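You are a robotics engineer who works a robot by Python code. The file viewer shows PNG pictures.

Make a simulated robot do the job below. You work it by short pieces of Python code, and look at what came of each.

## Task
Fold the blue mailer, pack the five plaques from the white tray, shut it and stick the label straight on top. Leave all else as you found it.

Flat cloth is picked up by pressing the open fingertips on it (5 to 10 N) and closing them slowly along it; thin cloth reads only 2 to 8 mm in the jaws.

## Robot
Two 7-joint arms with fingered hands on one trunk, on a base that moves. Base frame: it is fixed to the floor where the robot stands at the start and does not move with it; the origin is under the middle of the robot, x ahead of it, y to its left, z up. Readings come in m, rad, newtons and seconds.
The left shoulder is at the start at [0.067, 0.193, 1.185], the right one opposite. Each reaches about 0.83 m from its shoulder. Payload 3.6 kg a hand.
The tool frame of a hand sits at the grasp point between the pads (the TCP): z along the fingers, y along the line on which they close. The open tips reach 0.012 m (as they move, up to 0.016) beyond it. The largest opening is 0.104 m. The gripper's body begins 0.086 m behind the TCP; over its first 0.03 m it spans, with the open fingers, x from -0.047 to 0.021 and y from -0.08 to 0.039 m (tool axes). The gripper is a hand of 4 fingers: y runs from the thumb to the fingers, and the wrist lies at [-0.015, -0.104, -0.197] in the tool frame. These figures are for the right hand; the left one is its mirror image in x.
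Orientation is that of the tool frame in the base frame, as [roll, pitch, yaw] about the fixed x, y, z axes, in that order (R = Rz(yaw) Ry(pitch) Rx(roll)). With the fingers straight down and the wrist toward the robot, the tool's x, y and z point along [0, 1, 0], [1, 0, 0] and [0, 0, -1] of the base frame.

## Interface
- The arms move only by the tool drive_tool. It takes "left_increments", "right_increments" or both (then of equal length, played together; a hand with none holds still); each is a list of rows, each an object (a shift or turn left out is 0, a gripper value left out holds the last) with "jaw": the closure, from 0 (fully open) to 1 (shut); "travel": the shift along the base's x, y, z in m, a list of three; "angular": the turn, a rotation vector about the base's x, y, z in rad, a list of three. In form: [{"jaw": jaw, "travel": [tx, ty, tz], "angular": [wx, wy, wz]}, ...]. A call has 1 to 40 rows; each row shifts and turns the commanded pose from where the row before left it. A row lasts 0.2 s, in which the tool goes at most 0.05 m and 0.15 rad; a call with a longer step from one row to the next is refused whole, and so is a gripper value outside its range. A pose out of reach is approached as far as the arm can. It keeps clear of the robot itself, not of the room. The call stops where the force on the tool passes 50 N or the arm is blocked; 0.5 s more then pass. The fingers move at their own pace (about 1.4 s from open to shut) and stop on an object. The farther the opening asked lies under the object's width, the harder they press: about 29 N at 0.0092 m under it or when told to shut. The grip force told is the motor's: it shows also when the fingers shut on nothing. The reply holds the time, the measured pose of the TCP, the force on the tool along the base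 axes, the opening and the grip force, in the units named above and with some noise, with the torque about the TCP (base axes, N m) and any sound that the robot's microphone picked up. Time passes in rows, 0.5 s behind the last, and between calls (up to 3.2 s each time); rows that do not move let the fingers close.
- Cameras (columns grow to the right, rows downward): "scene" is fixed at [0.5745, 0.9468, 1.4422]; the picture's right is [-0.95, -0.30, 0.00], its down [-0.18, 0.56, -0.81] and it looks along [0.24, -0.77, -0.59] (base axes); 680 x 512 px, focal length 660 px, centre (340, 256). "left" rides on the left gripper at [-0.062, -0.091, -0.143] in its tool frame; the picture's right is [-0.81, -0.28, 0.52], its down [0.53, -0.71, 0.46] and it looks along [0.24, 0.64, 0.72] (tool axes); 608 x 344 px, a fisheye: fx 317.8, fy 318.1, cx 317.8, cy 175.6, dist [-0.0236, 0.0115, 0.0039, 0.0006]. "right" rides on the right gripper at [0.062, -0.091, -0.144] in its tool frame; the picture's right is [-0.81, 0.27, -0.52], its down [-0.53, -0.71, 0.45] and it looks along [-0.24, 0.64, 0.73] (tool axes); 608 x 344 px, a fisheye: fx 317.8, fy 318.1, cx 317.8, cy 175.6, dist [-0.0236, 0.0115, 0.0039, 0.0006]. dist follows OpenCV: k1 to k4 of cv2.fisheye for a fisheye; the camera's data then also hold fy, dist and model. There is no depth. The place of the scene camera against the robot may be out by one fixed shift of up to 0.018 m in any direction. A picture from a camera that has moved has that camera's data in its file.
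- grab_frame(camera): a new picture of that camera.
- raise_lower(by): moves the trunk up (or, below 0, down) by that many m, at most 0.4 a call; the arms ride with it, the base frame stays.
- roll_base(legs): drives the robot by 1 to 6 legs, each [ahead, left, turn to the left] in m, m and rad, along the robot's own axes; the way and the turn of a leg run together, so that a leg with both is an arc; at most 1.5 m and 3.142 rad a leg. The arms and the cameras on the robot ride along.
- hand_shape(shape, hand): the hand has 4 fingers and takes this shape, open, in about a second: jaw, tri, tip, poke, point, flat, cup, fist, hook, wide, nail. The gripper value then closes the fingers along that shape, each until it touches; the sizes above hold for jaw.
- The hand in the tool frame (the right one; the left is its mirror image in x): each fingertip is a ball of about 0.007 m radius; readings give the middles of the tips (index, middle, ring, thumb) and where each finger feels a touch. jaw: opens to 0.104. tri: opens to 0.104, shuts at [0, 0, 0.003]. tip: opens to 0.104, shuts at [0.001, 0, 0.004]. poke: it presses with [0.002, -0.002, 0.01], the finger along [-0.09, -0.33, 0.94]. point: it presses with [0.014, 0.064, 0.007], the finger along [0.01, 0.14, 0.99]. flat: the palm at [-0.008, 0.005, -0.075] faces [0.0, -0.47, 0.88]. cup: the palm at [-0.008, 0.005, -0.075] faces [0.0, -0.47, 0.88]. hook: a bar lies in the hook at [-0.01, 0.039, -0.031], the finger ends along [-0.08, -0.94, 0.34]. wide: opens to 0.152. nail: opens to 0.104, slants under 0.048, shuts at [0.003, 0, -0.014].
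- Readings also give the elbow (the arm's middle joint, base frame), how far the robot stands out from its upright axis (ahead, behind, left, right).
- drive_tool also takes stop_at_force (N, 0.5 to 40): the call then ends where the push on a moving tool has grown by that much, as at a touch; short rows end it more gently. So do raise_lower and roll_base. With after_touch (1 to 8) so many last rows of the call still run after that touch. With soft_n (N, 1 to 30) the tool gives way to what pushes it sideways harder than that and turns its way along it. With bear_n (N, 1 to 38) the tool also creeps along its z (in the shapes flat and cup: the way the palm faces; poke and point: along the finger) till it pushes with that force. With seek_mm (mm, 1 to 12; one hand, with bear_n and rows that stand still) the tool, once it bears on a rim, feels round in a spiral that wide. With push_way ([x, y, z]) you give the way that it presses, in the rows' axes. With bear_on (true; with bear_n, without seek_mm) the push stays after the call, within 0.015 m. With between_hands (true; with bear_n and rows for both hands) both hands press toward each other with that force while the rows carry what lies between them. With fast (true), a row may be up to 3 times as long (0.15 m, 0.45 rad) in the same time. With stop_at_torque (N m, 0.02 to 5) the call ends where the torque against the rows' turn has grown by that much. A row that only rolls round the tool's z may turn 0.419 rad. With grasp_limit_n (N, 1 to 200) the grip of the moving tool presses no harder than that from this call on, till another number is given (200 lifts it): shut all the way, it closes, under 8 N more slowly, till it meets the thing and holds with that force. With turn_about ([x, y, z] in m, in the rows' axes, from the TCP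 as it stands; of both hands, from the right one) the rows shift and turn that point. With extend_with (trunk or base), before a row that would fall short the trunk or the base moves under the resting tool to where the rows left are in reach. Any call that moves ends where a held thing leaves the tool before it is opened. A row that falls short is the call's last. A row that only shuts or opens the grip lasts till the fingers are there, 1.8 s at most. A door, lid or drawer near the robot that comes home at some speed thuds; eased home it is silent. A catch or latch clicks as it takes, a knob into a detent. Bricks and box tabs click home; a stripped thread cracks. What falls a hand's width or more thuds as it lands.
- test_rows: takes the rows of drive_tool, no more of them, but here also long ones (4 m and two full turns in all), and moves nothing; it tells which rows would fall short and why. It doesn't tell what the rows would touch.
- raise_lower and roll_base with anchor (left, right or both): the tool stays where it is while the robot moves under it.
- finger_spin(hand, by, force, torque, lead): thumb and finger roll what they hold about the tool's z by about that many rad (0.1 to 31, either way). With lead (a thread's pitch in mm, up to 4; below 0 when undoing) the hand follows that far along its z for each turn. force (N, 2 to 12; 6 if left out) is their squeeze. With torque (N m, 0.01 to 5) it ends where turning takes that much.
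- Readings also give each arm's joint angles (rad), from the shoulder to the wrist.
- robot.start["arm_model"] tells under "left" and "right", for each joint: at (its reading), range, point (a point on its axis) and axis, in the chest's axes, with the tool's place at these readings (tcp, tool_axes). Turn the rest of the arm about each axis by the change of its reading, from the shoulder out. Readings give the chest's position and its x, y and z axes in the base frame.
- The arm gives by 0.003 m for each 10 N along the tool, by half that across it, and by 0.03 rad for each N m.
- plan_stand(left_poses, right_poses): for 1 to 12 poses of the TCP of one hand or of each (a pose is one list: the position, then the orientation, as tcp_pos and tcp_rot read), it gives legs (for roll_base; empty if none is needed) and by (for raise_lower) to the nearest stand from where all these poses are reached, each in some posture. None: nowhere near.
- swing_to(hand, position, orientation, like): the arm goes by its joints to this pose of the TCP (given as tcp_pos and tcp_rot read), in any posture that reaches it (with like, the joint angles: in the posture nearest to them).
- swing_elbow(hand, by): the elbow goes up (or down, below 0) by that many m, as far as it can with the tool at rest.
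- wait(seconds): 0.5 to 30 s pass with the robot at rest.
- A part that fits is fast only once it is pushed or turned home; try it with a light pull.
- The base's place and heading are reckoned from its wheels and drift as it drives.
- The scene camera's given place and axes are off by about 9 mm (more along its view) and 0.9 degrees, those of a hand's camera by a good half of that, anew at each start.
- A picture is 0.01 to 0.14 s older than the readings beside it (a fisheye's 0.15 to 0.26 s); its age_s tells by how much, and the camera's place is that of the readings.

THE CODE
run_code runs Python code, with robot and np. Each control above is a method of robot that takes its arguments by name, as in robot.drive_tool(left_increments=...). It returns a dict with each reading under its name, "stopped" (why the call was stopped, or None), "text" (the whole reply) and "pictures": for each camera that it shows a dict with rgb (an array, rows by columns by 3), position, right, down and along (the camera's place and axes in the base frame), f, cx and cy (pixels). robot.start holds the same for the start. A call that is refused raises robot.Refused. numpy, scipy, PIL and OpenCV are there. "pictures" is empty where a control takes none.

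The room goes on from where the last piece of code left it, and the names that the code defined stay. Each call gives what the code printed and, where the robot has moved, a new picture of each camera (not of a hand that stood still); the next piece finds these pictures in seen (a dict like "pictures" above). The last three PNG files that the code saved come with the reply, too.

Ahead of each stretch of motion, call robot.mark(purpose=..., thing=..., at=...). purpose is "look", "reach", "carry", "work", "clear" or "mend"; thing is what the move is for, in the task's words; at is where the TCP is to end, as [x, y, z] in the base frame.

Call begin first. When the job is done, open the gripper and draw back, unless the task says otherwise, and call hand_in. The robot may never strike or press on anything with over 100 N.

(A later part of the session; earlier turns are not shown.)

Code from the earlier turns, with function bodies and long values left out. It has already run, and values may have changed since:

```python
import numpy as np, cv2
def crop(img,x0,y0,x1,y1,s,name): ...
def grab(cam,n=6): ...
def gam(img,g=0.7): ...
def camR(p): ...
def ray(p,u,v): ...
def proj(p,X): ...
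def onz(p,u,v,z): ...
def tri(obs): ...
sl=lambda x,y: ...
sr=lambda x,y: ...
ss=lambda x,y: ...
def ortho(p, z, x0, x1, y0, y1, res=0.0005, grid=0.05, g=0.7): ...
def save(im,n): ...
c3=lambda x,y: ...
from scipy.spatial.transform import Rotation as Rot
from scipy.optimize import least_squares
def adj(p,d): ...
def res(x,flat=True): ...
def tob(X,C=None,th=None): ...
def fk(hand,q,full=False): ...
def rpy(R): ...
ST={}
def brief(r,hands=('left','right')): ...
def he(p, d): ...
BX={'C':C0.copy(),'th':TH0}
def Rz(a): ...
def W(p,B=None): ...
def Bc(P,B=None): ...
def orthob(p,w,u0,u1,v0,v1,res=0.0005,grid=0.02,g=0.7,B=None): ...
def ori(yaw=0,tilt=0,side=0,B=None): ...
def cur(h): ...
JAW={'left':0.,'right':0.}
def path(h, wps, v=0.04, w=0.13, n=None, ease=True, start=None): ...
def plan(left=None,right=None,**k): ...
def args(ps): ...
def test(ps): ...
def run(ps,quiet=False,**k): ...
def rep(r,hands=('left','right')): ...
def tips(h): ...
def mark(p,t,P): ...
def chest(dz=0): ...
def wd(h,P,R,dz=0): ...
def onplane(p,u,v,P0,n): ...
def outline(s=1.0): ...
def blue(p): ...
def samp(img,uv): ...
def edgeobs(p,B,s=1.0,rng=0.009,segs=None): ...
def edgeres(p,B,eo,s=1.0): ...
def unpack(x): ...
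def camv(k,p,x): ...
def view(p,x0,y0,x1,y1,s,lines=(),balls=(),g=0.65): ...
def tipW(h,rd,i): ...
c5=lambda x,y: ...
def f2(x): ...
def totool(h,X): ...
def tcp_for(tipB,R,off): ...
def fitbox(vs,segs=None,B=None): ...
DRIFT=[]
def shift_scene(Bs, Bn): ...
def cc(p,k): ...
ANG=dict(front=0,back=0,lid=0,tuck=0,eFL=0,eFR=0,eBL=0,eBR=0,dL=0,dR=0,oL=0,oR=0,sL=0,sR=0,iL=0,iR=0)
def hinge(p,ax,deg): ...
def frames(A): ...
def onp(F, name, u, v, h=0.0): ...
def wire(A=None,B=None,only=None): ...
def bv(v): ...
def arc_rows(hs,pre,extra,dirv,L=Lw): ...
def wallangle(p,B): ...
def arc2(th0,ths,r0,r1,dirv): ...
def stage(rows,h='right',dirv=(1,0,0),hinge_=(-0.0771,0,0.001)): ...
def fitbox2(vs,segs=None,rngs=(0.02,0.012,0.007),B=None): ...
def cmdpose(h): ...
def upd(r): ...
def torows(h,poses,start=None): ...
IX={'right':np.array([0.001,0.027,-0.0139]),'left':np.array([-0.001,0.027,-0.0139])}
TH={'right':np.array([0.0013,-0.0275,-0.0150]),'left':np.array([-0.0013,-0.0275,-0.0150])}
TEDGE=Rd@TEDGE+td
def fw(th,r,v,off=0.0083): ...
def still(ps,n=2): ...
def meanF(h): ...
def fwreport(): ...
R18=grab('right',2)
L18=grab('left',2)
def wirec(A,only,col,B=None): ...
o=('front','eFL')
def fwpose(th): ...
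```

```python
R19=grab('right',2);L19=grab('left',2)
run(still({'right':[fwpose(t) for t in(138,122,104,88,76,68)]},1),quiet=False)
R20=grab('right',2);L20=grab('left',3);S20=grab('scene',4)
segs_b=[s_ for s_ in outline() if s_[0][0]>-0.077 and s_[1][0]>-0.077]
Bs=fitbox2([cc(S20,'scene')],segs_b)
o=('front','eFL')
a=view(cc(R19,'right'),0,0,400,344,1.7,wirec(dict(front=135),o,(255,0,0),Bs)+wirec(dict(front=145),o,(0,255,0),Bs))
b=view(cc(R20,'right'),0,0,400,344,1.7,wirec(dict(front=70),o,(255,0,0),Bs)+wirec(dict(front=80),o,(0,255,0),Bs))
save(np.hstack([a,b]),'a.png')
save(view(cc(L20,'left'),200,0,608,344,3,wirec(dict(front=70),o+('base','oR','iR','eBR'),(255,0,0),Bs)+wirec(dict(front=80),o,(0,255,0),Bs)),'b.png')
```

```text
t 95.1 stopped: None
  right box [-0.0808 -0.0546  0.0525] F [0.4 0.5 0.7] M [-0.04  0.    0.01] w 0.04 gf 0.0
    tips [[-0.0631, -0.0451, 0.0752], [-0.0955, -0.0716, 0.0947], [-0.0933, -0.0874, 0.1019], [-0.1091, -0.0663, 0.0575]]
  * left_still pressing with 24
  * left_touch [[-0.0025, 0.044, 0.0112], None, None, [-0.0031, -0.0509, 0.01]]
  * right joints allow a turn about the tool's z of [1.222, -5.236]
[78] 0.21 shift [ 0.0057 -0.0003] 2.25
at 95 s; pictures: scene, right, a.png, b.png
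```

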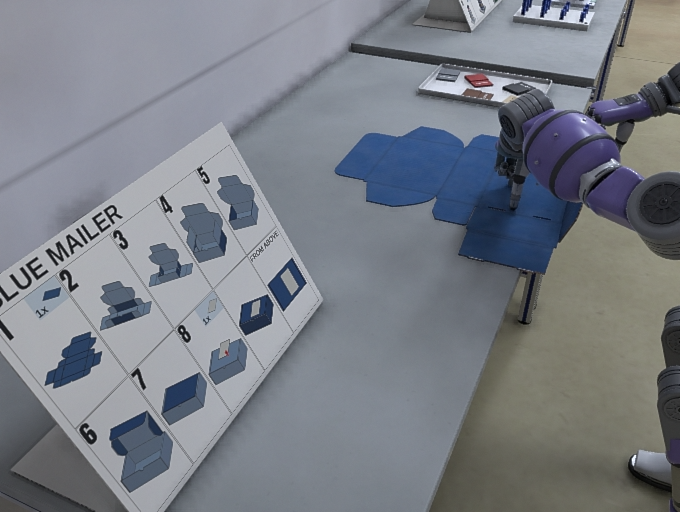

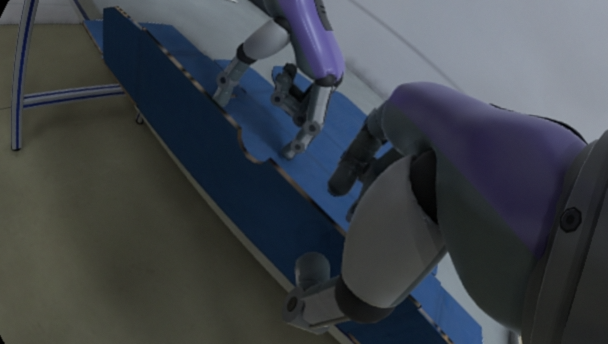

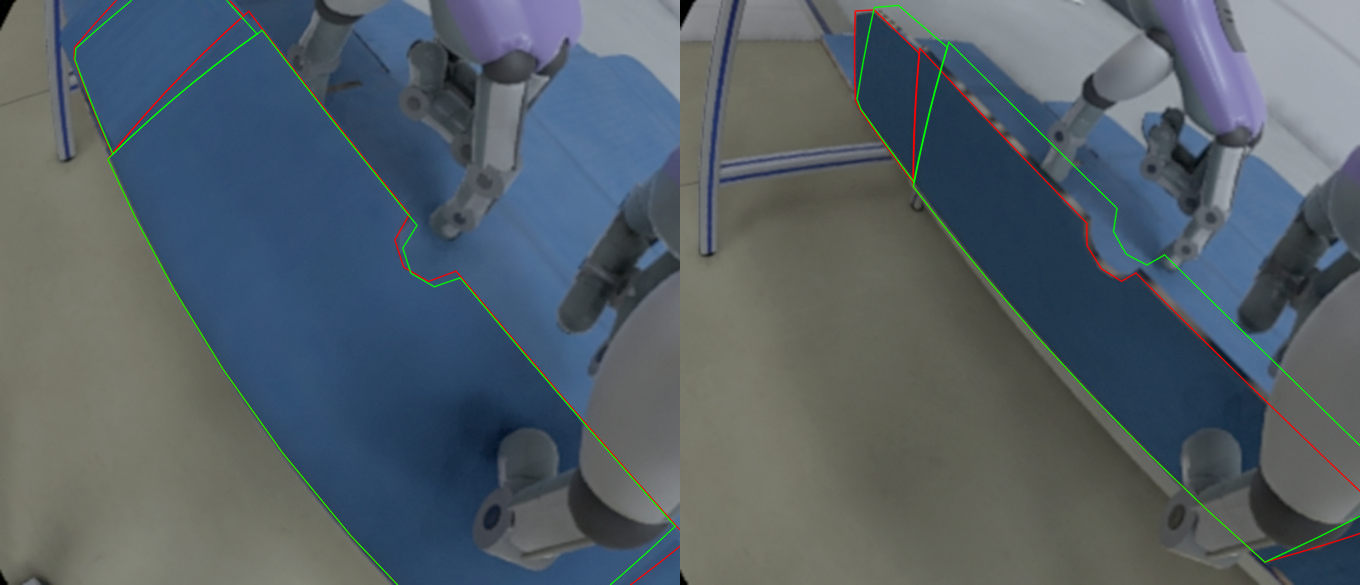

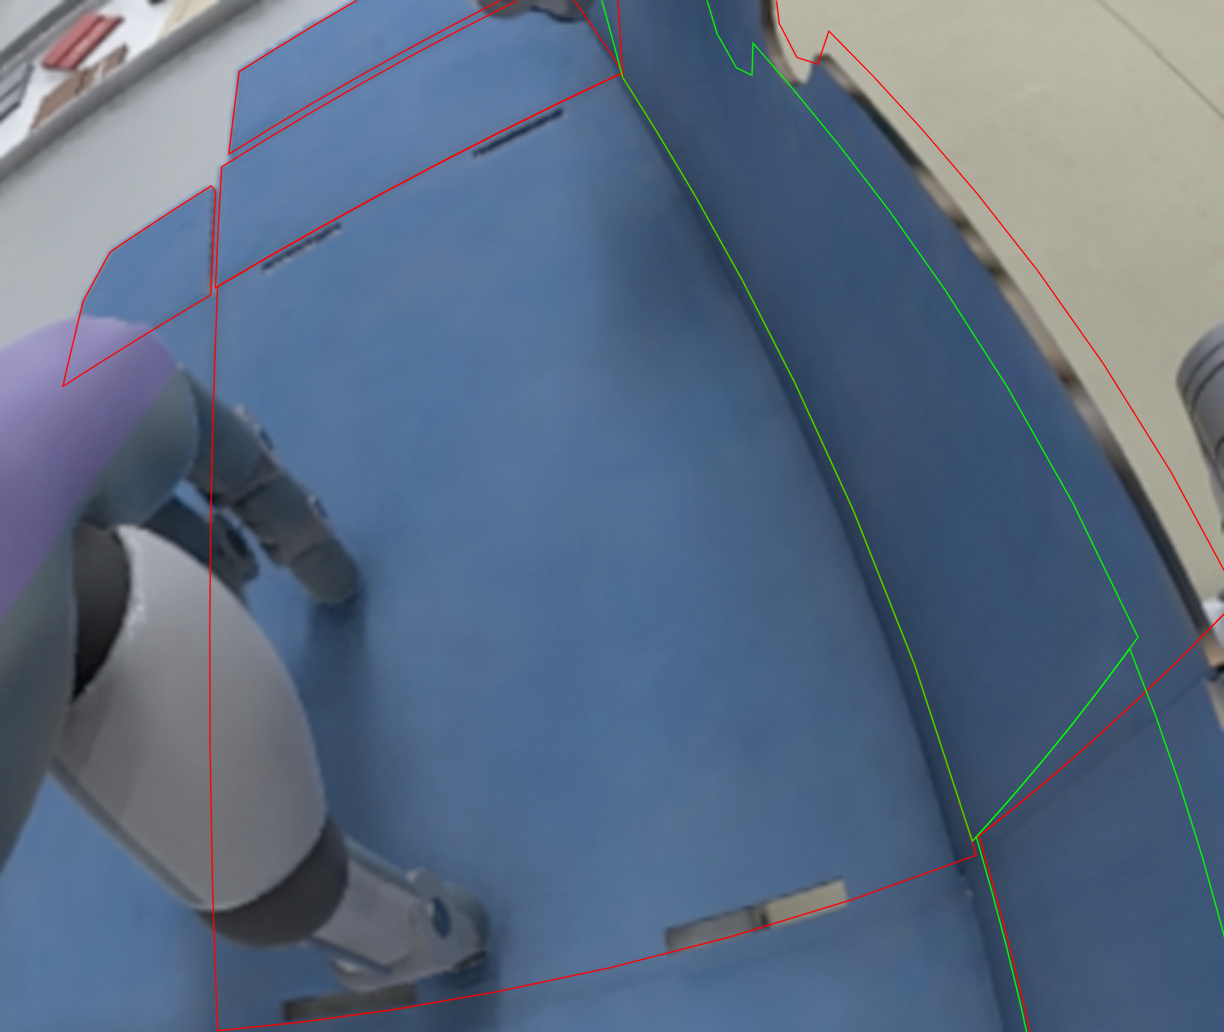

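```python
BX.update(Bs); ANG['front']=71.5
print('edge',Bc(TEDGE),np.degrees(BX['th']))
def earF(k,phi,wall,b,s,off=0.0083):
    F=frames(dict(ANG,**{'front':wall,'eF'+k:phi})); m=1 if k=='L' else -1
    return onp(F,'eF'+k,-(0.0775+b),m*(0.1175+s),-off)
def earFpose(h,k,phi,wall,yaw,tilt,b=0.047,s=0.060,off=0.0083):
    R=ori(yaw,tilt); return (tcp_for(earF(k,phi,wall,b,s,off),R,TH[h]),R,None)
wps=[(tcp_for([-0.116,-0.11,0.053],ori(23,20),TH['right']),ori(23,20),None),earFpose('right','R',0,71.5,22,18,off=0.016)]
p1=path('right',wps,v=0.03)
arc=[earFpose('right','R',a,b,c,15) for a,b,c in[(2,76,22),(8,85,24),(18,89,28),(30,90,35),(42,89,42),(52,88,48),(56,87,50)]]
ps=still({'right':p1+arc},1)
print([round(wd('right',p[0],p[1]),3) for p in ps['right']])
mark('work','right front ear of the blue mailer',arc[-1][0])
t=test(ps)
if 'every row' in t:
    run(ps); print(meanF('right') if ST['_fresh'] else '')
    R21=grab('right',2);L21=grab('left',2)
    A=dict(front=87,eFR=56)
    save(np.vstack([view(cc(R21,'right'),0,0,608,344,1.7,wirec(A,('front','eFR'),(255,255,0))),view(cc(L21,'left'),0,0,608,344,1.7,wirec(A,('front','eFR'),(255,255,0)))]),'a.png')
```

```text
edge [-0.0452  0.0088  0.    ] -4.921436511570155
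[np.float64(0.259), np.float64(0.261), np.float64(0.267), np.float64(0.277), np.float64(0.284), np.float64(0.289), np.float64(0.298), np.float64(0.313), np.float64(0.332), np.float64(0.349), np.float64(0.362), np.float64(0.366), np.float64(0.366)]
{'right': 13} every row is in reach
right fingertips at the last pose, as now bent (base frame): [[0.54, -0.365, 0.845], [0.52, -0.399, 0.869], [0.528, -0.414, 0.876], [0.503, -0.402, 0.833]]
t 98.2 stopped: None
  right box [-0.0126 -0.1341  0.0435] F [-0.3 -0.9 -0.1] M [-0.03 -0.04 -0.03] w 0.0402 gf 0.1
    tips [[0.0006, -0.1164, 0.0644], [-0.0163, -0.1527, 0.0874], [-0.0071, -0.1656, 0.095], [-0.0337, -0.1562, 0.0508]]
  * left_still pressing with 24
  * left_touch [[-0.0027, 0.0442, 0.0114], None, None, [-0.0033, -0.0508, 0.0102]]
  * right_touch [None, None, None, [0.0032, -0.0211, -0.0143]]
  * right joints allow a turn about the tool's z of [0.0, 0.0]
at 98 s; pictures: scene, right, a.png
```

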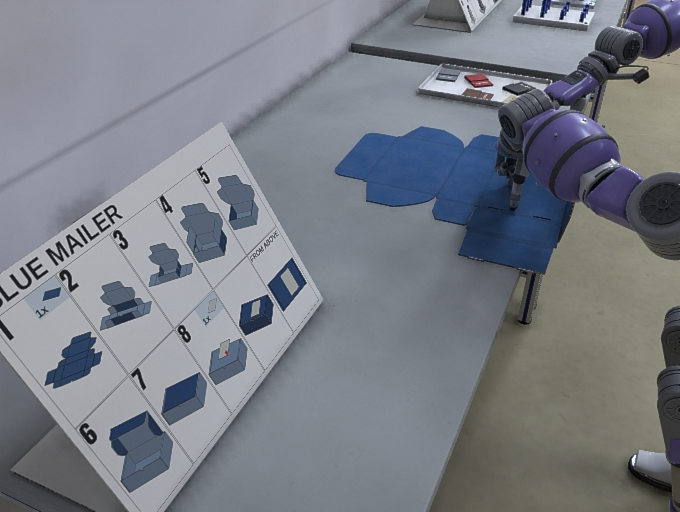

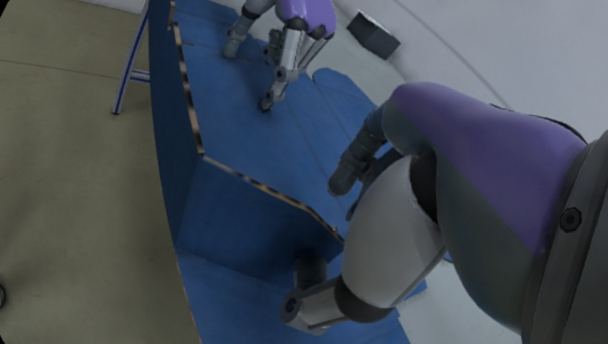

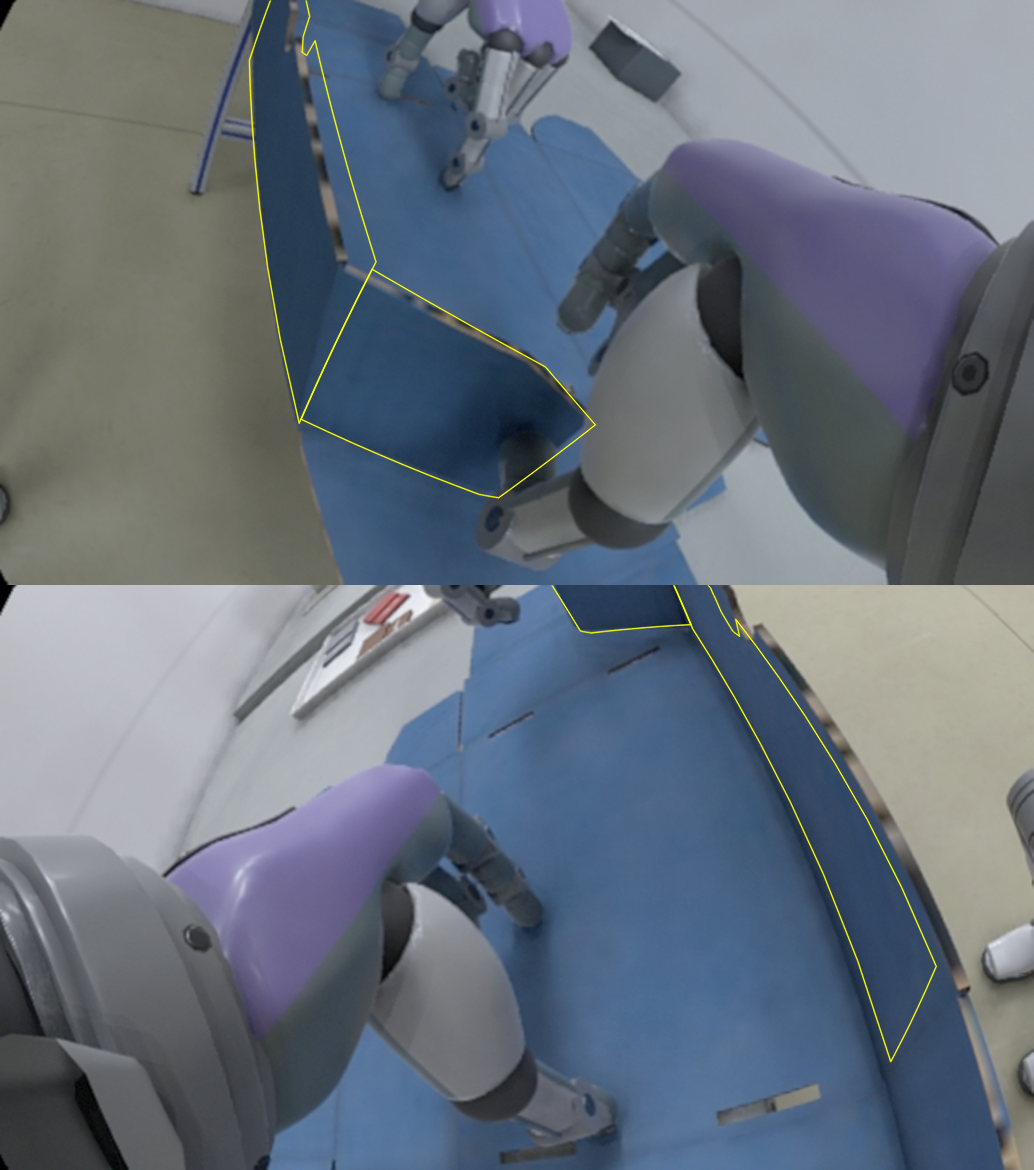

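```python
STEP=0.05
POKE={'right':np.array([0.002,-0.002,0.01]),'left':np.array([-0.002,-0.002,0.01])}
Rr=ori(85,10); Rl=ori(-12,-12)
Pr=tcp_for([-0.058-STEP+0.03,-0.06,0.115],Rr,POKE['right'])
Pl=tcp_for([0.312-STEP,0.147,0.085],Rl,IX['left'])
mark('reach','lid of the blue mailer',tcp_for([0.312,0.147,0.085],Rl,IX['left']))
ps=plan(right=[(tcp_for([-0.050,-0.175,0.062],ori(50,15),TH['right']),ori(50,15),None),(tcp_for([-0.068,-0.175,0.105],ori(58,12),TH['right']),ori(58,12),None),(Pr,Rr,None)],
        left=[(W([0.03,0.064,0.035]),ori(-72,0),0.35),(W([0.12,0.12,0.08]),ori(-45,-5),0.62),(Pl,Rl,0.62)])
print([round(wd('right',p[0],p[1]),3) for p in ps['right']],[round(wd('left',p[0],p[1]),3) for p in ps['left']])
print(ST['right_joint angles'],ST['left_joint angles'])
t=test(ps)
```

```text
[np.float64(0.361), np.float64(0.348), np.float64(0.334), np.float64(0.331), np.float64(0.331), np.float64(0.331), np.float64(0.332), np.float64(0.333), np.float64(0.337), np.float64(0.339)] [np.float64(0.432), np.float64(0.426), np.float64(0.433), np.float64(0.448), np.float64(0.466), np.float64(0.486), np.float64(0.507), np.float64(0.53), np.float64(0.555), np.float64(0.568)]
[1.115, 1.138, -1.155, 2.03, 1.127, -0.435, -0.099] [1.04, 0.555, -0.78, 1.693, 1.143, -1.176, -0.62]
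{'left': 10, 'right': 10} every row is in reach
left fingertips at the last pose, as now bent (base frame): [[0.832, -0.125, 0.843], [0.803, -0.107, 0.904], [0.807, -0.091, 0.912], [0.752, -0.1, 0.862]]
right fingertips at the last pose, as now bent (base frame): [[0.472, -0.278, 0.925], [0.475, -0.316, 0.952], [0.49, -0.323, 0.959], [0.461, -0.332, 0.916]]
at 98 s; pictures: scene
```

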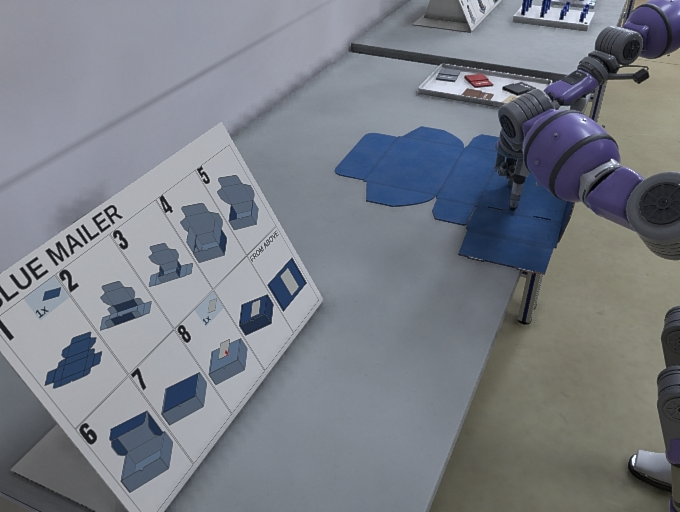

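```python
def delay(h,p,n):
    P,R=cmdpose(h); return [(P,R,JAW[h])]*n+p
pl=path('left',[(W([0.03,0.064,0.035]),ori(-72,0),0.35),(W([0.12,0.12,0.08]),ori(-45,-5),0.62),(Pl,Rl,0.62)],n=9)
pr=path('right',[(tcp_for([-0.050,-0.175,0.062],ori(50,15),TH['right']),ori(50,15),None),(tcp_for([-0.068,-0.175,0.105],ori(58,12),TH['right']),ori(58,12),None),(Pr,Rr,None)],n=len(pl)+3)
ps={'left':delay('left',pl,len(pr)-len(pl)),'right':pr}
run(ps,quiet=True)
upd(robot.hand_shape(shape='poke',hand='right')); JAW['right']=0.
r=upd(robot.roll_base(legs=[[STEP,0,0.0]])); rep(r); print(ST['right_fingertips'],ST['robot x, y, heading'])
S22=grab('scene',4);L22=grab('left',4);R22=grab('right',4)
Bs=fitbox2([cc(S22,'scene')],segs_b);fitbox2([cc(L22,'left')],segs_b);fitbox2([cc(R22,'right')],segs_b)
Bn=fitbox2([cc(L22,'left'),cc(R22,'right')],segs_b)
```

```text
t 104.7 stopped: None
  left box [0.2832 0.1529 0.0715] F [ 1.  -0.6  0.3] M [-0.02  0.01 -0.02] w 0.0414 gf 0.0
    tips [[0.3118, 0.1465, 0.08], [0.2905, 0.1611, 0.1181], [0.2927, 0.1767, 0.1269], [0.2596, 0.1572, 0.0923]]
  right box [-0.027  -0.0634  0.1251] F [0.6 0.1 0. ] M [-0.02 -0.03  0.02] w 0.0 gf 0.0
    tips [[-0.029, -0.0634, 0.1222], [-0.0189, -0.0764, 0.1715], [-0.0037, -0.0818, 0.1783], [-0.0341, -0.0725, 0.1647]]
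[[0.002, -0.0006, 0.0028], [-0.0093, -0.0041, -0.0478], [-0.0249, -0.0069, -0.0551], [0.0062, -0.0028, -0.0407]] [0.1498, -0.1909, -0.125]
[72] 0.2 shift [0. 0.] 0.03
[39] 0.46 shift [-0.002   0.0025] -0.27
[23] 0.11 shift [0.0061 0.0045] 0.46
[39, 18] 0.95 shift [-0.0018  0.0042] -0.66
at 105 s; pictures: scene, right, left
```

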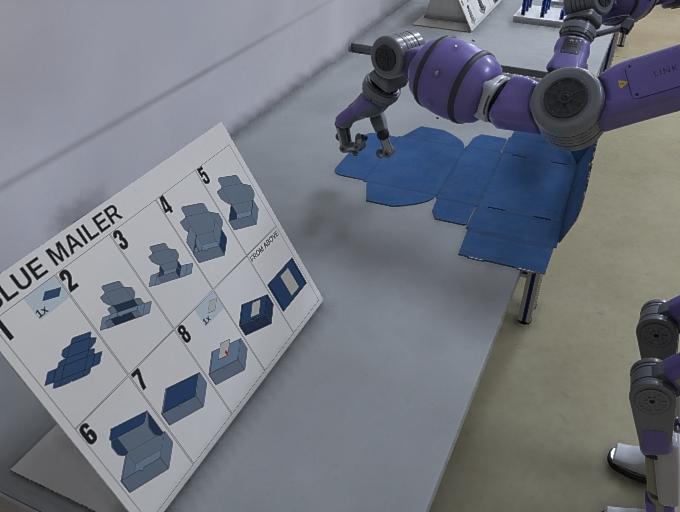

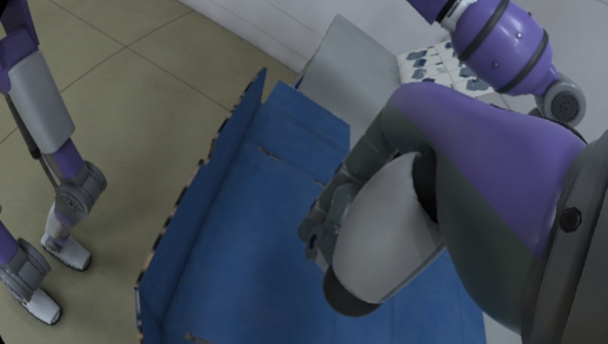

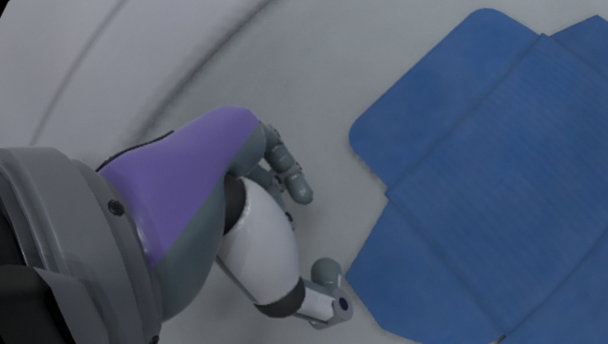

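```python
Bn={'C':np.array(BX['C'])+Rz(BX['th'])[:2,:2]@[0.0,0.003],'th':BX['th']-np.radians(0.2)}
shift_scene(Bs,Bn); Rd,td=DRIFT[-1]; TEDGE=Rd@TEDGE+td; BX.update(Bn)
ANG['eFR']=29
save(view(cc(R22,'right'),100,40,400,344,3.5,wire(only=('base','front','eFR','eFL','oL','iL'))),'a.png')
save(view(cc(S22,'scene'),320,110,620,290,4,wire()),'b.png')
```

```text
at 105 s; pictures: a.png, b.png
```

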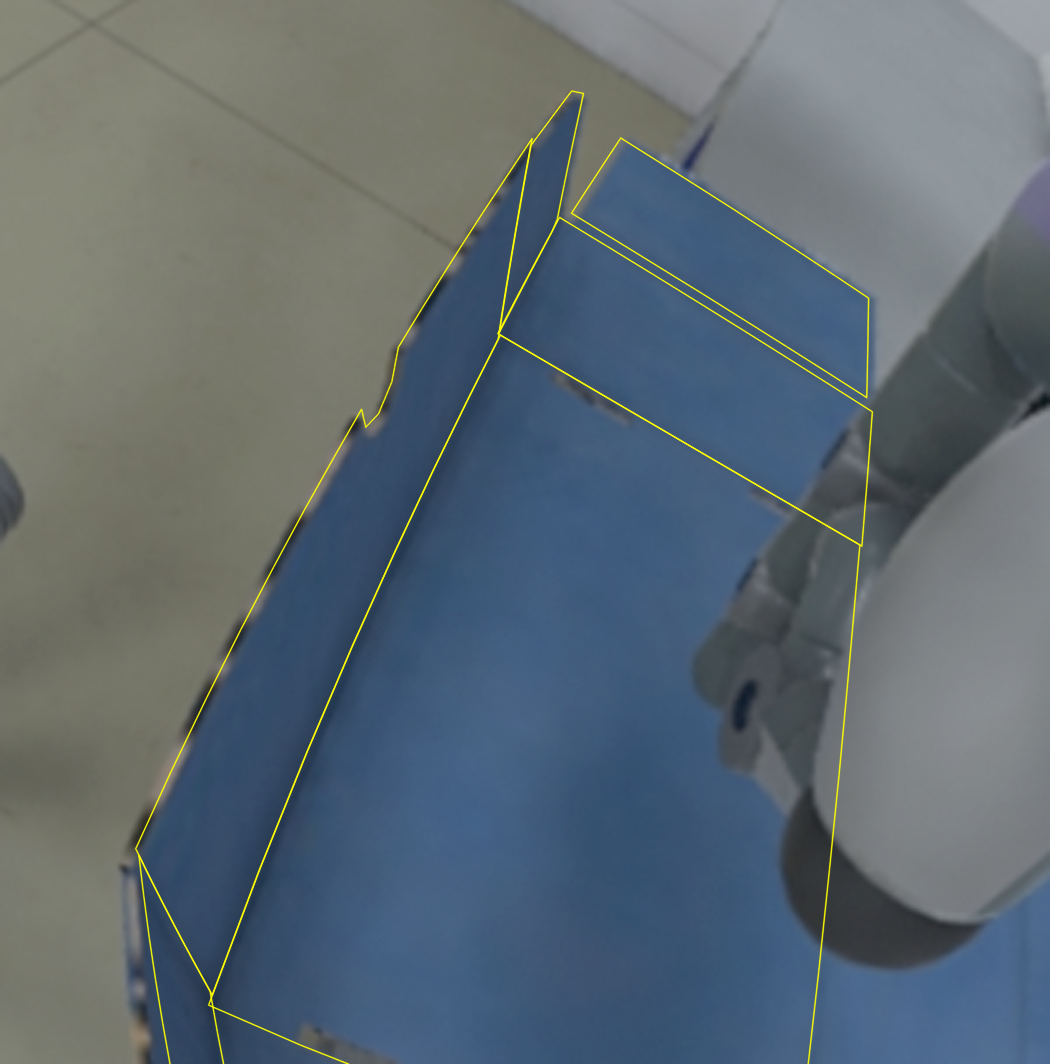

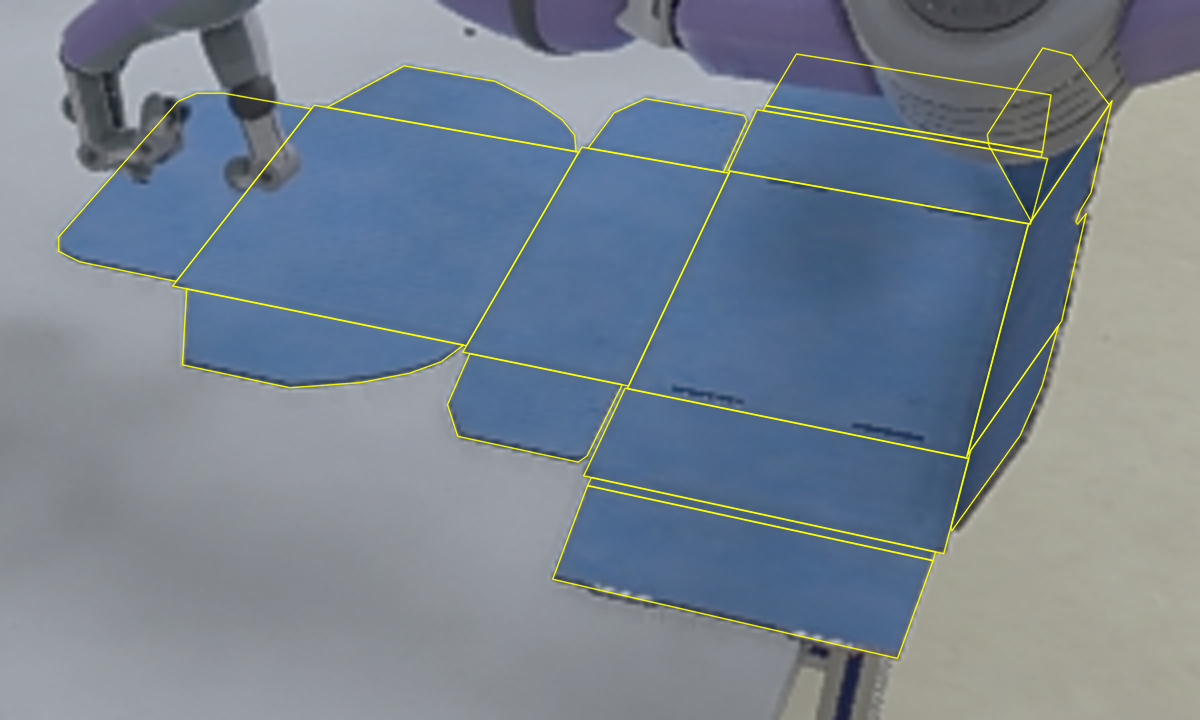

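```python
PK={'right':np.array([0.002,-0.0006,0.0028]),'left':np.array([-0.002,-0.0006,0.0028])}
Rr=ori(85,8,6)
mark('work','blue mailer',tcp_for([-0.068,-0.055,0.005],Rr,PK['right']))
ps=plan(right=[(tcp_for([-0.055,-0.057,0.05],Rr,PK['right']),Rr,None),(tcp_for([-0.068,-0.055,0.0135],Rr,PK['right']),Rr,None)],v=0.028)
run(ps)
d=tips('right')[0]
r=upd(robot.drive_tool(right_increments=[{'travel':bv([(-0.068-d[0])/4,0,(0.0052-d[2])/4])}]*4+[{},{}])); rep(r,['right'])
S23=grab('scene',3);L23=grab('left',3)
def tiltwire(sig,A=None,only=None,col=(255,255,0)):
    ax=Rz(np.radians(-2.0))@[0,-1,0]; R=Rot.from_rotvec(ax*np.radians(sig)).as_matrix(); e=Bc(TEDGE); e[2]=0
    return [(W((Bc(l)-e)@R.T+e),col) for l in wire(A,only=only)]
o=('lid','dL','tuck','iL')
save(view(cc(S23,'scene'),310,80,620,290,4,tiltwire(5,only=o,col=(255,0,0))+tiltwire(10,only=o,col=(0,255,0))),'b.png')
```

```text
t 106.2 stopped: None
  right box [-0.0676 -0.0567  0.015 ] F [ 0.1 -0.5 -0.2] M [-0.02  0.01 -0.03] w 0.0 gf 0.0
    tips [[-0.0699, -0.0568, 0.0124], [-0.0544, -0.0684, 0.0606], [-0.0385, -0.0733, 0.0658], [-0.0703, -0.065, 0.0553]]
  * right joints allow a turn about the tool's z of [2.094, -3.142]
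t 107.5 stopped: None
  right box [-0.0646 -0.0542  0.0116] F [-0.8 -0.1  3.9] M [0.03 0.01 0.  ] w 0.0 gf 0.0
    tips [[-0.0669, -0.0542, 0.009], [-0.0514, -0.0658, 0.0572], [-0.0355, -0.0708, 0.0624], [-0.0673, -0.0624, 0.0519]]
  * left_mean force [-0.1, 0.27, 0.36]
  * right_mean force [-1.26, 0.86, 4.01]
  * right_touch [[0.0029, 0.0029, 0.0103], None, None, None]
  * right joints allow a turn about the tool's z of [2.094, -3.142]
at 108 s; pictures: scene, right, b.png
```

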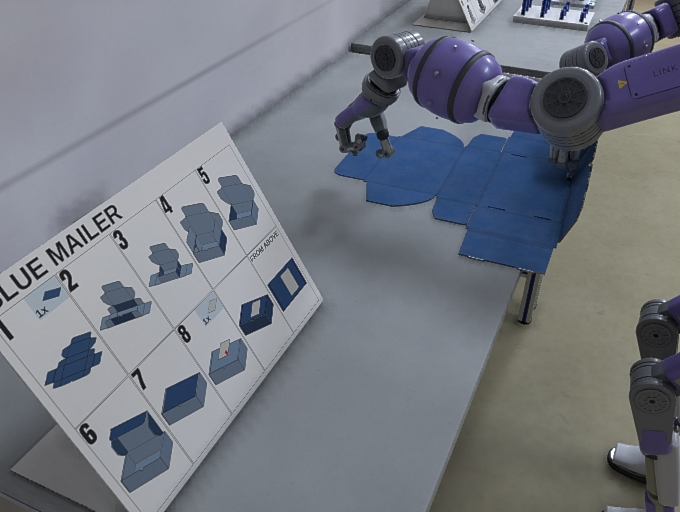

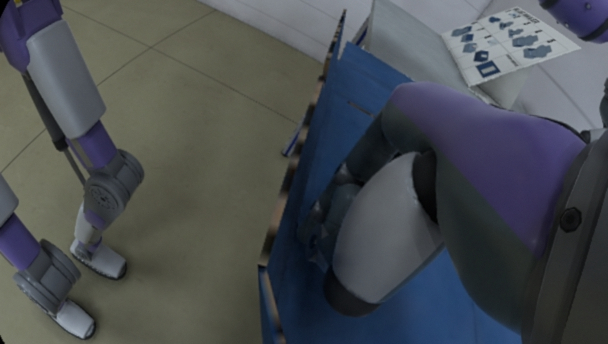

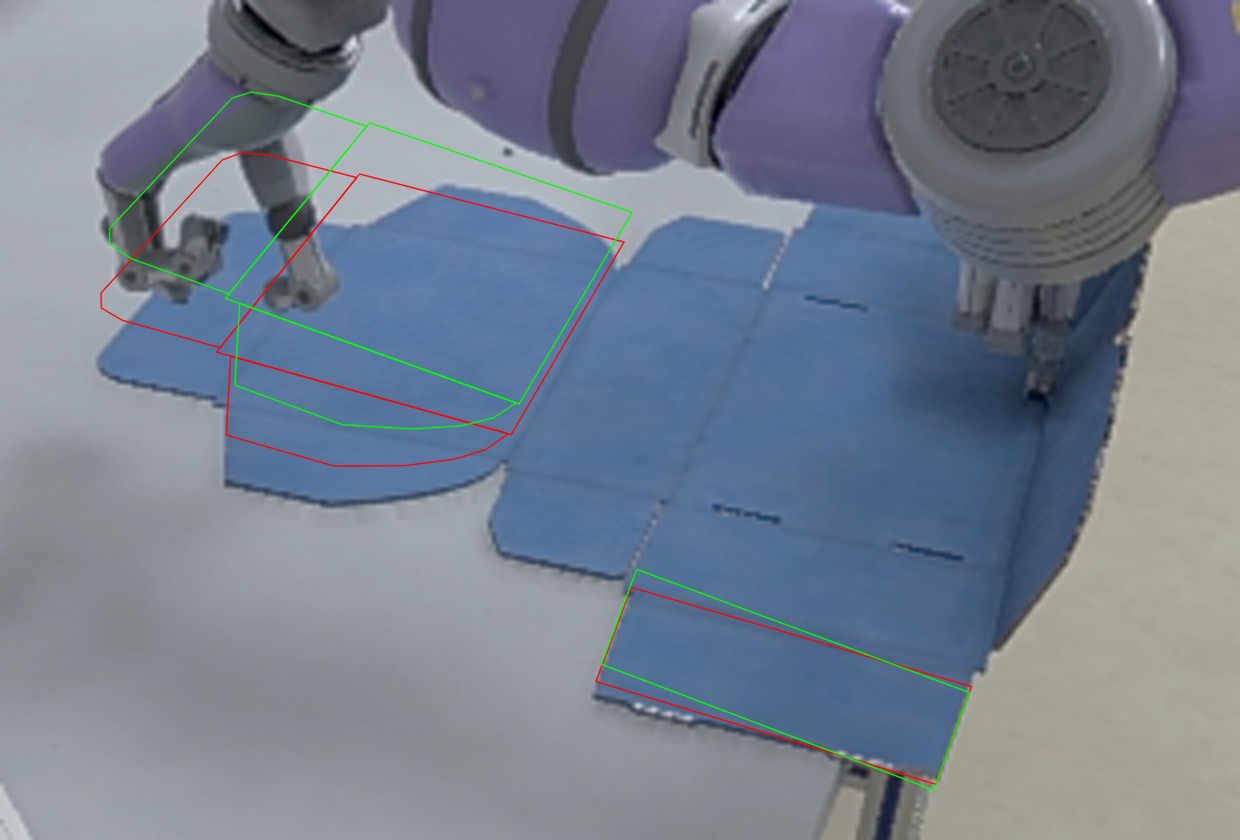

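```python
r=upd(robot.drive_tool(right_increments=[{'travel':bv([-0.0004,0,-0.00125])}]*4+[{},{}])); rep(r,['right'])
S23=grab('scene',3);L23=grab('left',3)
save(view(cc(S23,'scene'),310,80,620,290,4,tiltwire(5,only=o,col=(255,0,0))+tiltwire(10,only=o,col=(0,255,0))),'b.png')
```

```text
t 109.2 stopped: None
  right box [-0.0659 -0.0544  0.0058] F [0.4 0.2 6. ] M [ 0.02 -0.01  0.  ] w 0.0 gf 0.0
    tips [[-0.0683, -0.0526, 0.0045], [-0.0526, -0.0661, 0.0514], [-0.0367, -0.071, 0.0566], [-0.0685, -0.0626, 0.0461]]
  * left_mean force [-0.13, 0.03, 0.19]
  * right_mean force [0.7, -0.92, 6.02]
  * right_touch [[-0.0034, 0.003, 0.0101], None, None, None]
  * right joints allow a turn about the tool's z of [2.094, -3.142]
at 109 s; pictures: scene, right, b.png
```

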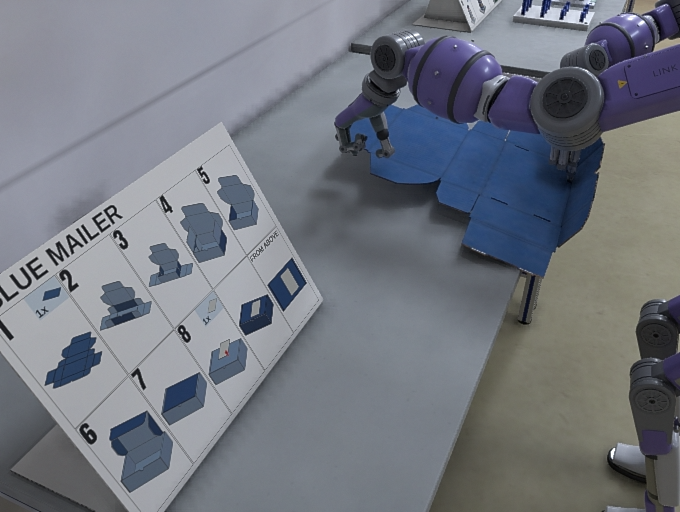

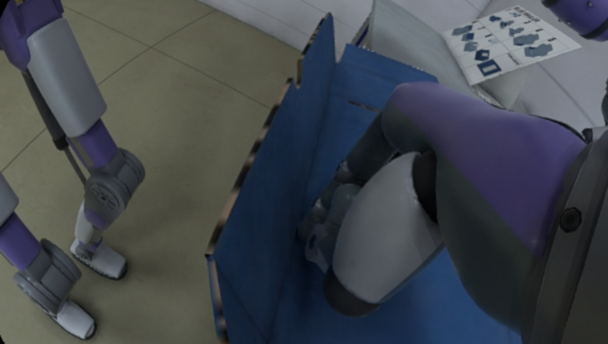

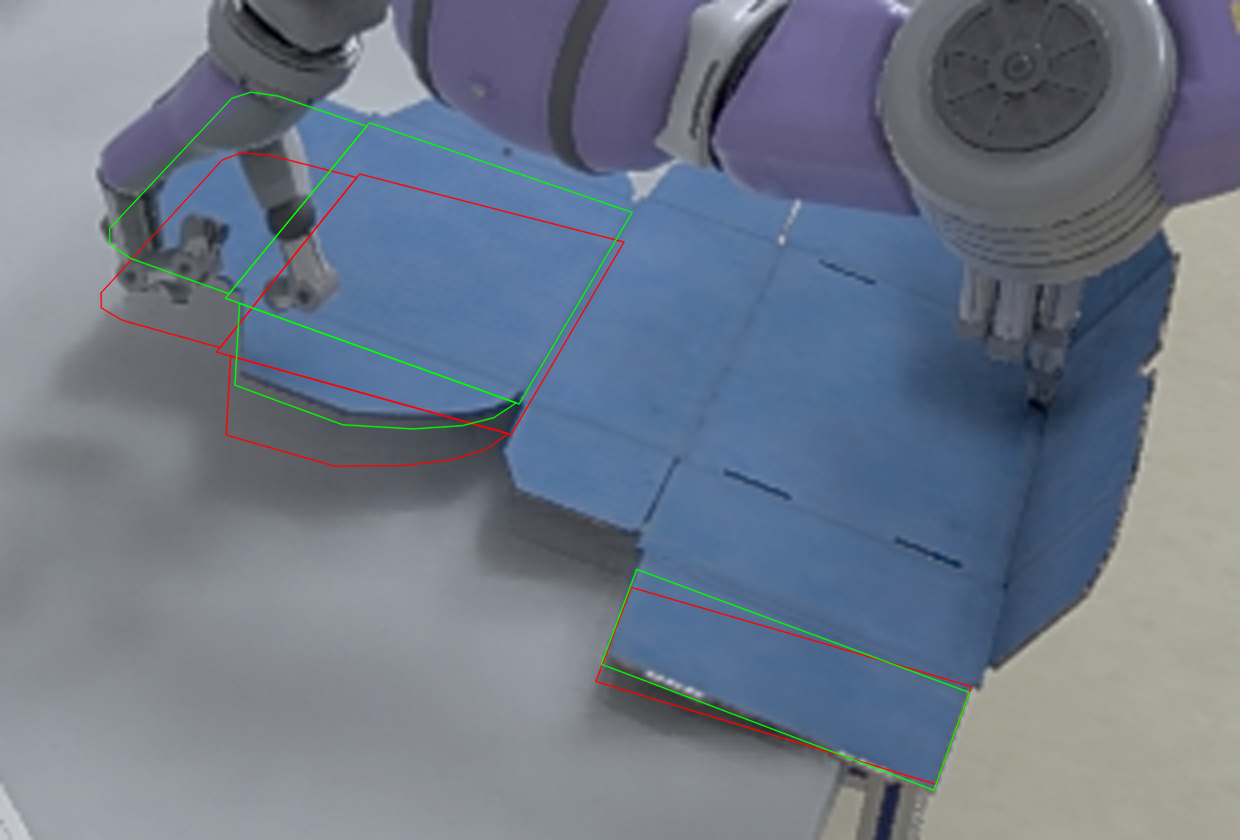

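```python
print(Bc(tri([(cc(S23,'scene'),310+240/4-.5,80+372/4-.5)]+[(cc(S23,'scene'),310+240/4-.5,80+372/4-.5)])[0]) if False else Bc(onplane(cc(S23,'scene'),310+240/4-.5,80+372/4-.5,W([0,0.179,0]),Rz(BX['th'])@[0,1,0])))
Rl=ori(-10,-16)
mark('reach','lid of the blue mailer',tcp_for([0.266,0.143,0.049],Rl,IX['left']))
ps=plan(left=[(tcp_for([0.302,0.146,0.060],Rl,IX['left']),Rl,None),(tcp_for([0.293,0.145,0.0545],Rl,IX['left']),Rl,None),(tcp_for([0.266,0.143,0.049],Rl,IX['left']),Rl,None)],v=0.011)
print([round(wd('left',p[0],p[1]),3) for p in ps['left']])
t=test(ps)
if 'every row' in t:
    run(ps)
    L24=grab('left',3);S24=grab('scene',3)
    save(view(cc(L24,'left'),220,60,480,344,3.5),'a.png');save(view(cc(S24,'scene'),320,90,470,210,7),'b.png')
```

```text
[0.2694 0.179  0.0629]
[np.float64(0.57), np.float64(0.573), np.float64(0.571), np.float64(0.564), np.float64(0.556), np.float64(0.547), np.float64(0.542)]
{'left': 7} every row is in reach
left fingertips at the last pose, as now bent (base frame): [[0.827, -0.127, 0.831], [0.81, -0.112, 0.871], [0.813, -0.097, 0.88], [0.777, -0.113, 0.847]]
t 111.8 stopped: None
  left box [0.2354 0.149  0.0441] F [ 0.2 -0.4 -0.4] M [0.05 0.02 0.  ] w 0.0414 gf 0.1
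    tips [[0.2647, 0.1434, 0.0506], [0.2455, 0.1566, 0.0903], [0.2477, 0.172, 0.0993], [0.2131, 0.1521, 0.0665]]
  * right_touch [[-0.001, -0.0072, 0.0058], None, None, None]
  * left joints allow a turn about the tool's z of [0.873, -1.222]
at 112 s; pictures: scene, left, a.png, b.png
```

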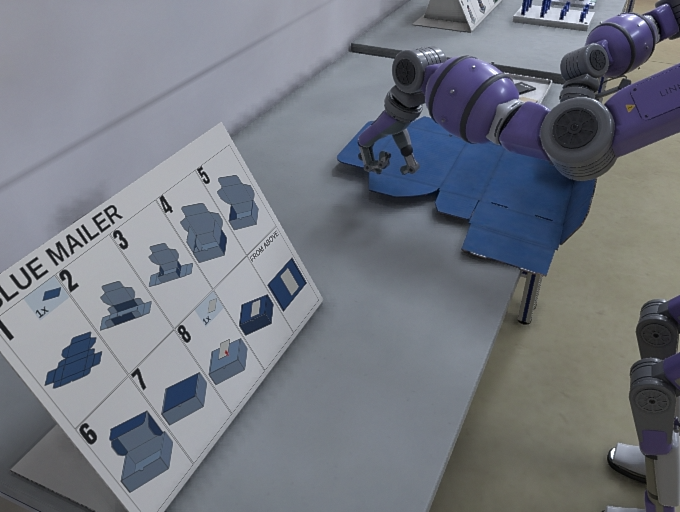

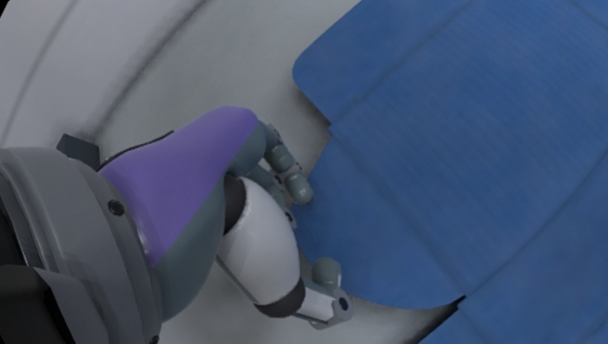

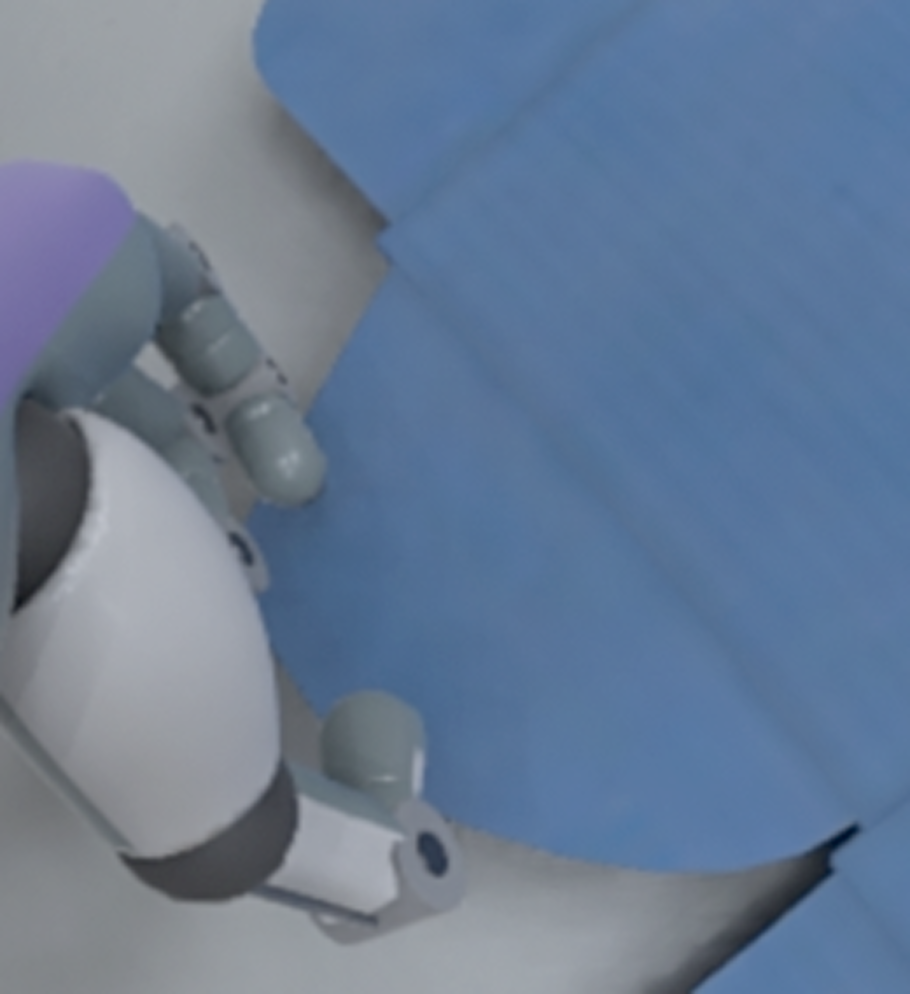

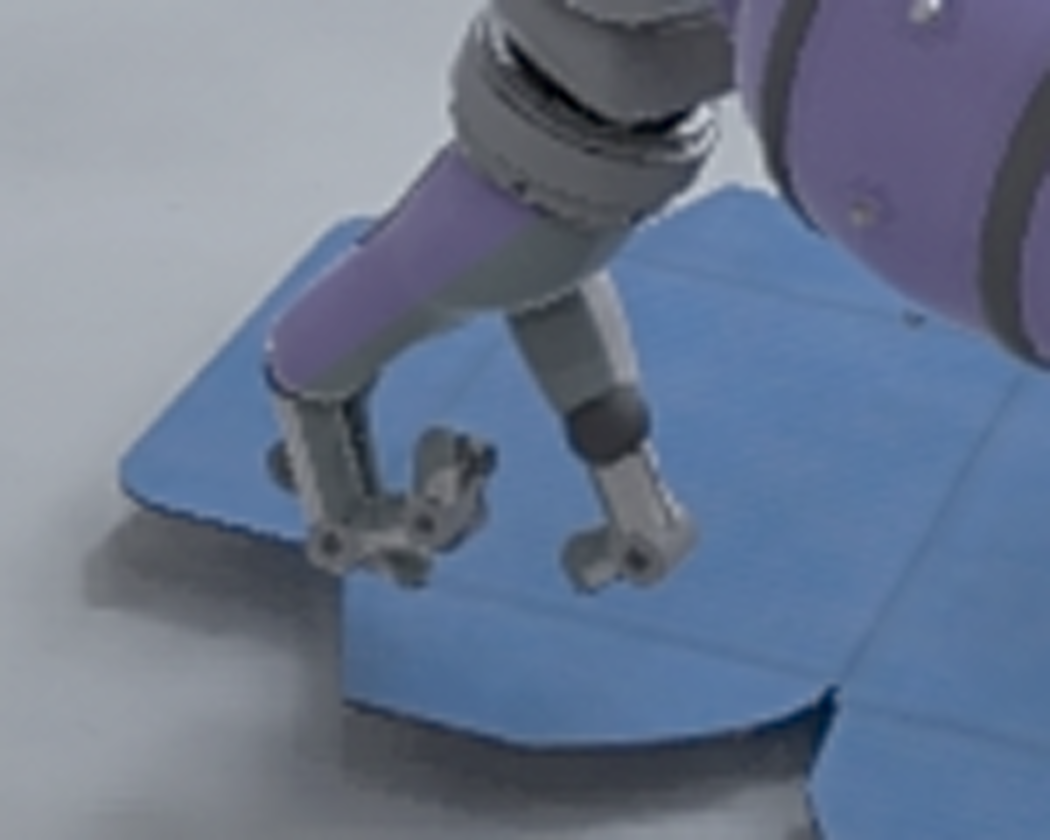

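```python
print(tips('right'),ST['right_force'],ST['right_fingertips'],ST['chest position'])
S24=grab('scene',6);R24=grab('right',3)
def fitpts(obs_,keys,A0=None,pose=True,tilt=False,B=None):
    # obs_: (cam, panel, (u,v), pixel); fits fold angles (keys), box pose and tilt about the bench edge
    A0=dict(A0 or ANG); B=B or BX; e=Bc(TEDGE,B); e[2]=0; ax=Rz(np.radians(-2.0))@[0,-1,0]
    def model(x):
        A=dict(A0,**dict(zip(keys,x[4:]))); F=frames(A); R=Rot.from_rotvec(ax*np.radians(x[3])).as_matrix()
        return lambda pn,uv:W(((Rz(np.radians(x[2]))@onp(F,pn,*uv)+[x[0],x[1],0])-e)@R.T+e,B)
    def f(x):
        m=model(x); r=[proj(p,m(pn,uv))-px for p,pn,uv,px in obs_]
        return np.r_[np.concatenate(r),x[:2]/(0.03 if pose else 1e-5),x[2]/(10 if pose else 1e-3),x[3]/(30 if tilt else 1e-3),(x[4:]-np.array([A0[k] for k in keys]))/60]
    so=least_squares(f,np.r_[0,0,0,0,[A0[k] for k in keys]],x_scale=np.r_[0.001,0.001,1,1,np.ones(len(keys))]); x=so.x
    print('du dv',x[:2],'yaw %.2f tilt %.2f'%(x[2],x[3]),dict(zip(keys,x[4:].round(1).tolist())),'res',f(x)[:2*len(obs_)].round(1).tolist())
    return x
save(view(cc(S24,'scene'),330,100,620,290,4.5,tiltwire(6)),'b.png')
save(view(cc(R24,'right'),150,0,450,344,3,tiltwire(6,only=('base','front'))),'a.png')
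```

```text
[[-0.0718 -0.0645  0.0073]
 [-0.054  -0.0676  0.0524]
 [-0.038  -0.0726  0.0575]
 [-0.0694 -0.0653  0.0477]] [-2.6, -1.1, 4.9] [[0.0038, -0.0087, -0.0012], [-0.0093, -0.0041, -0.0478], [-0.0249, -0.0069, -0.0551], [0.0057, -0.0038, -0.0413]] [0.2007, -0.2008, 1.1941]
at 112 s; pictures: b.png, a.png
```

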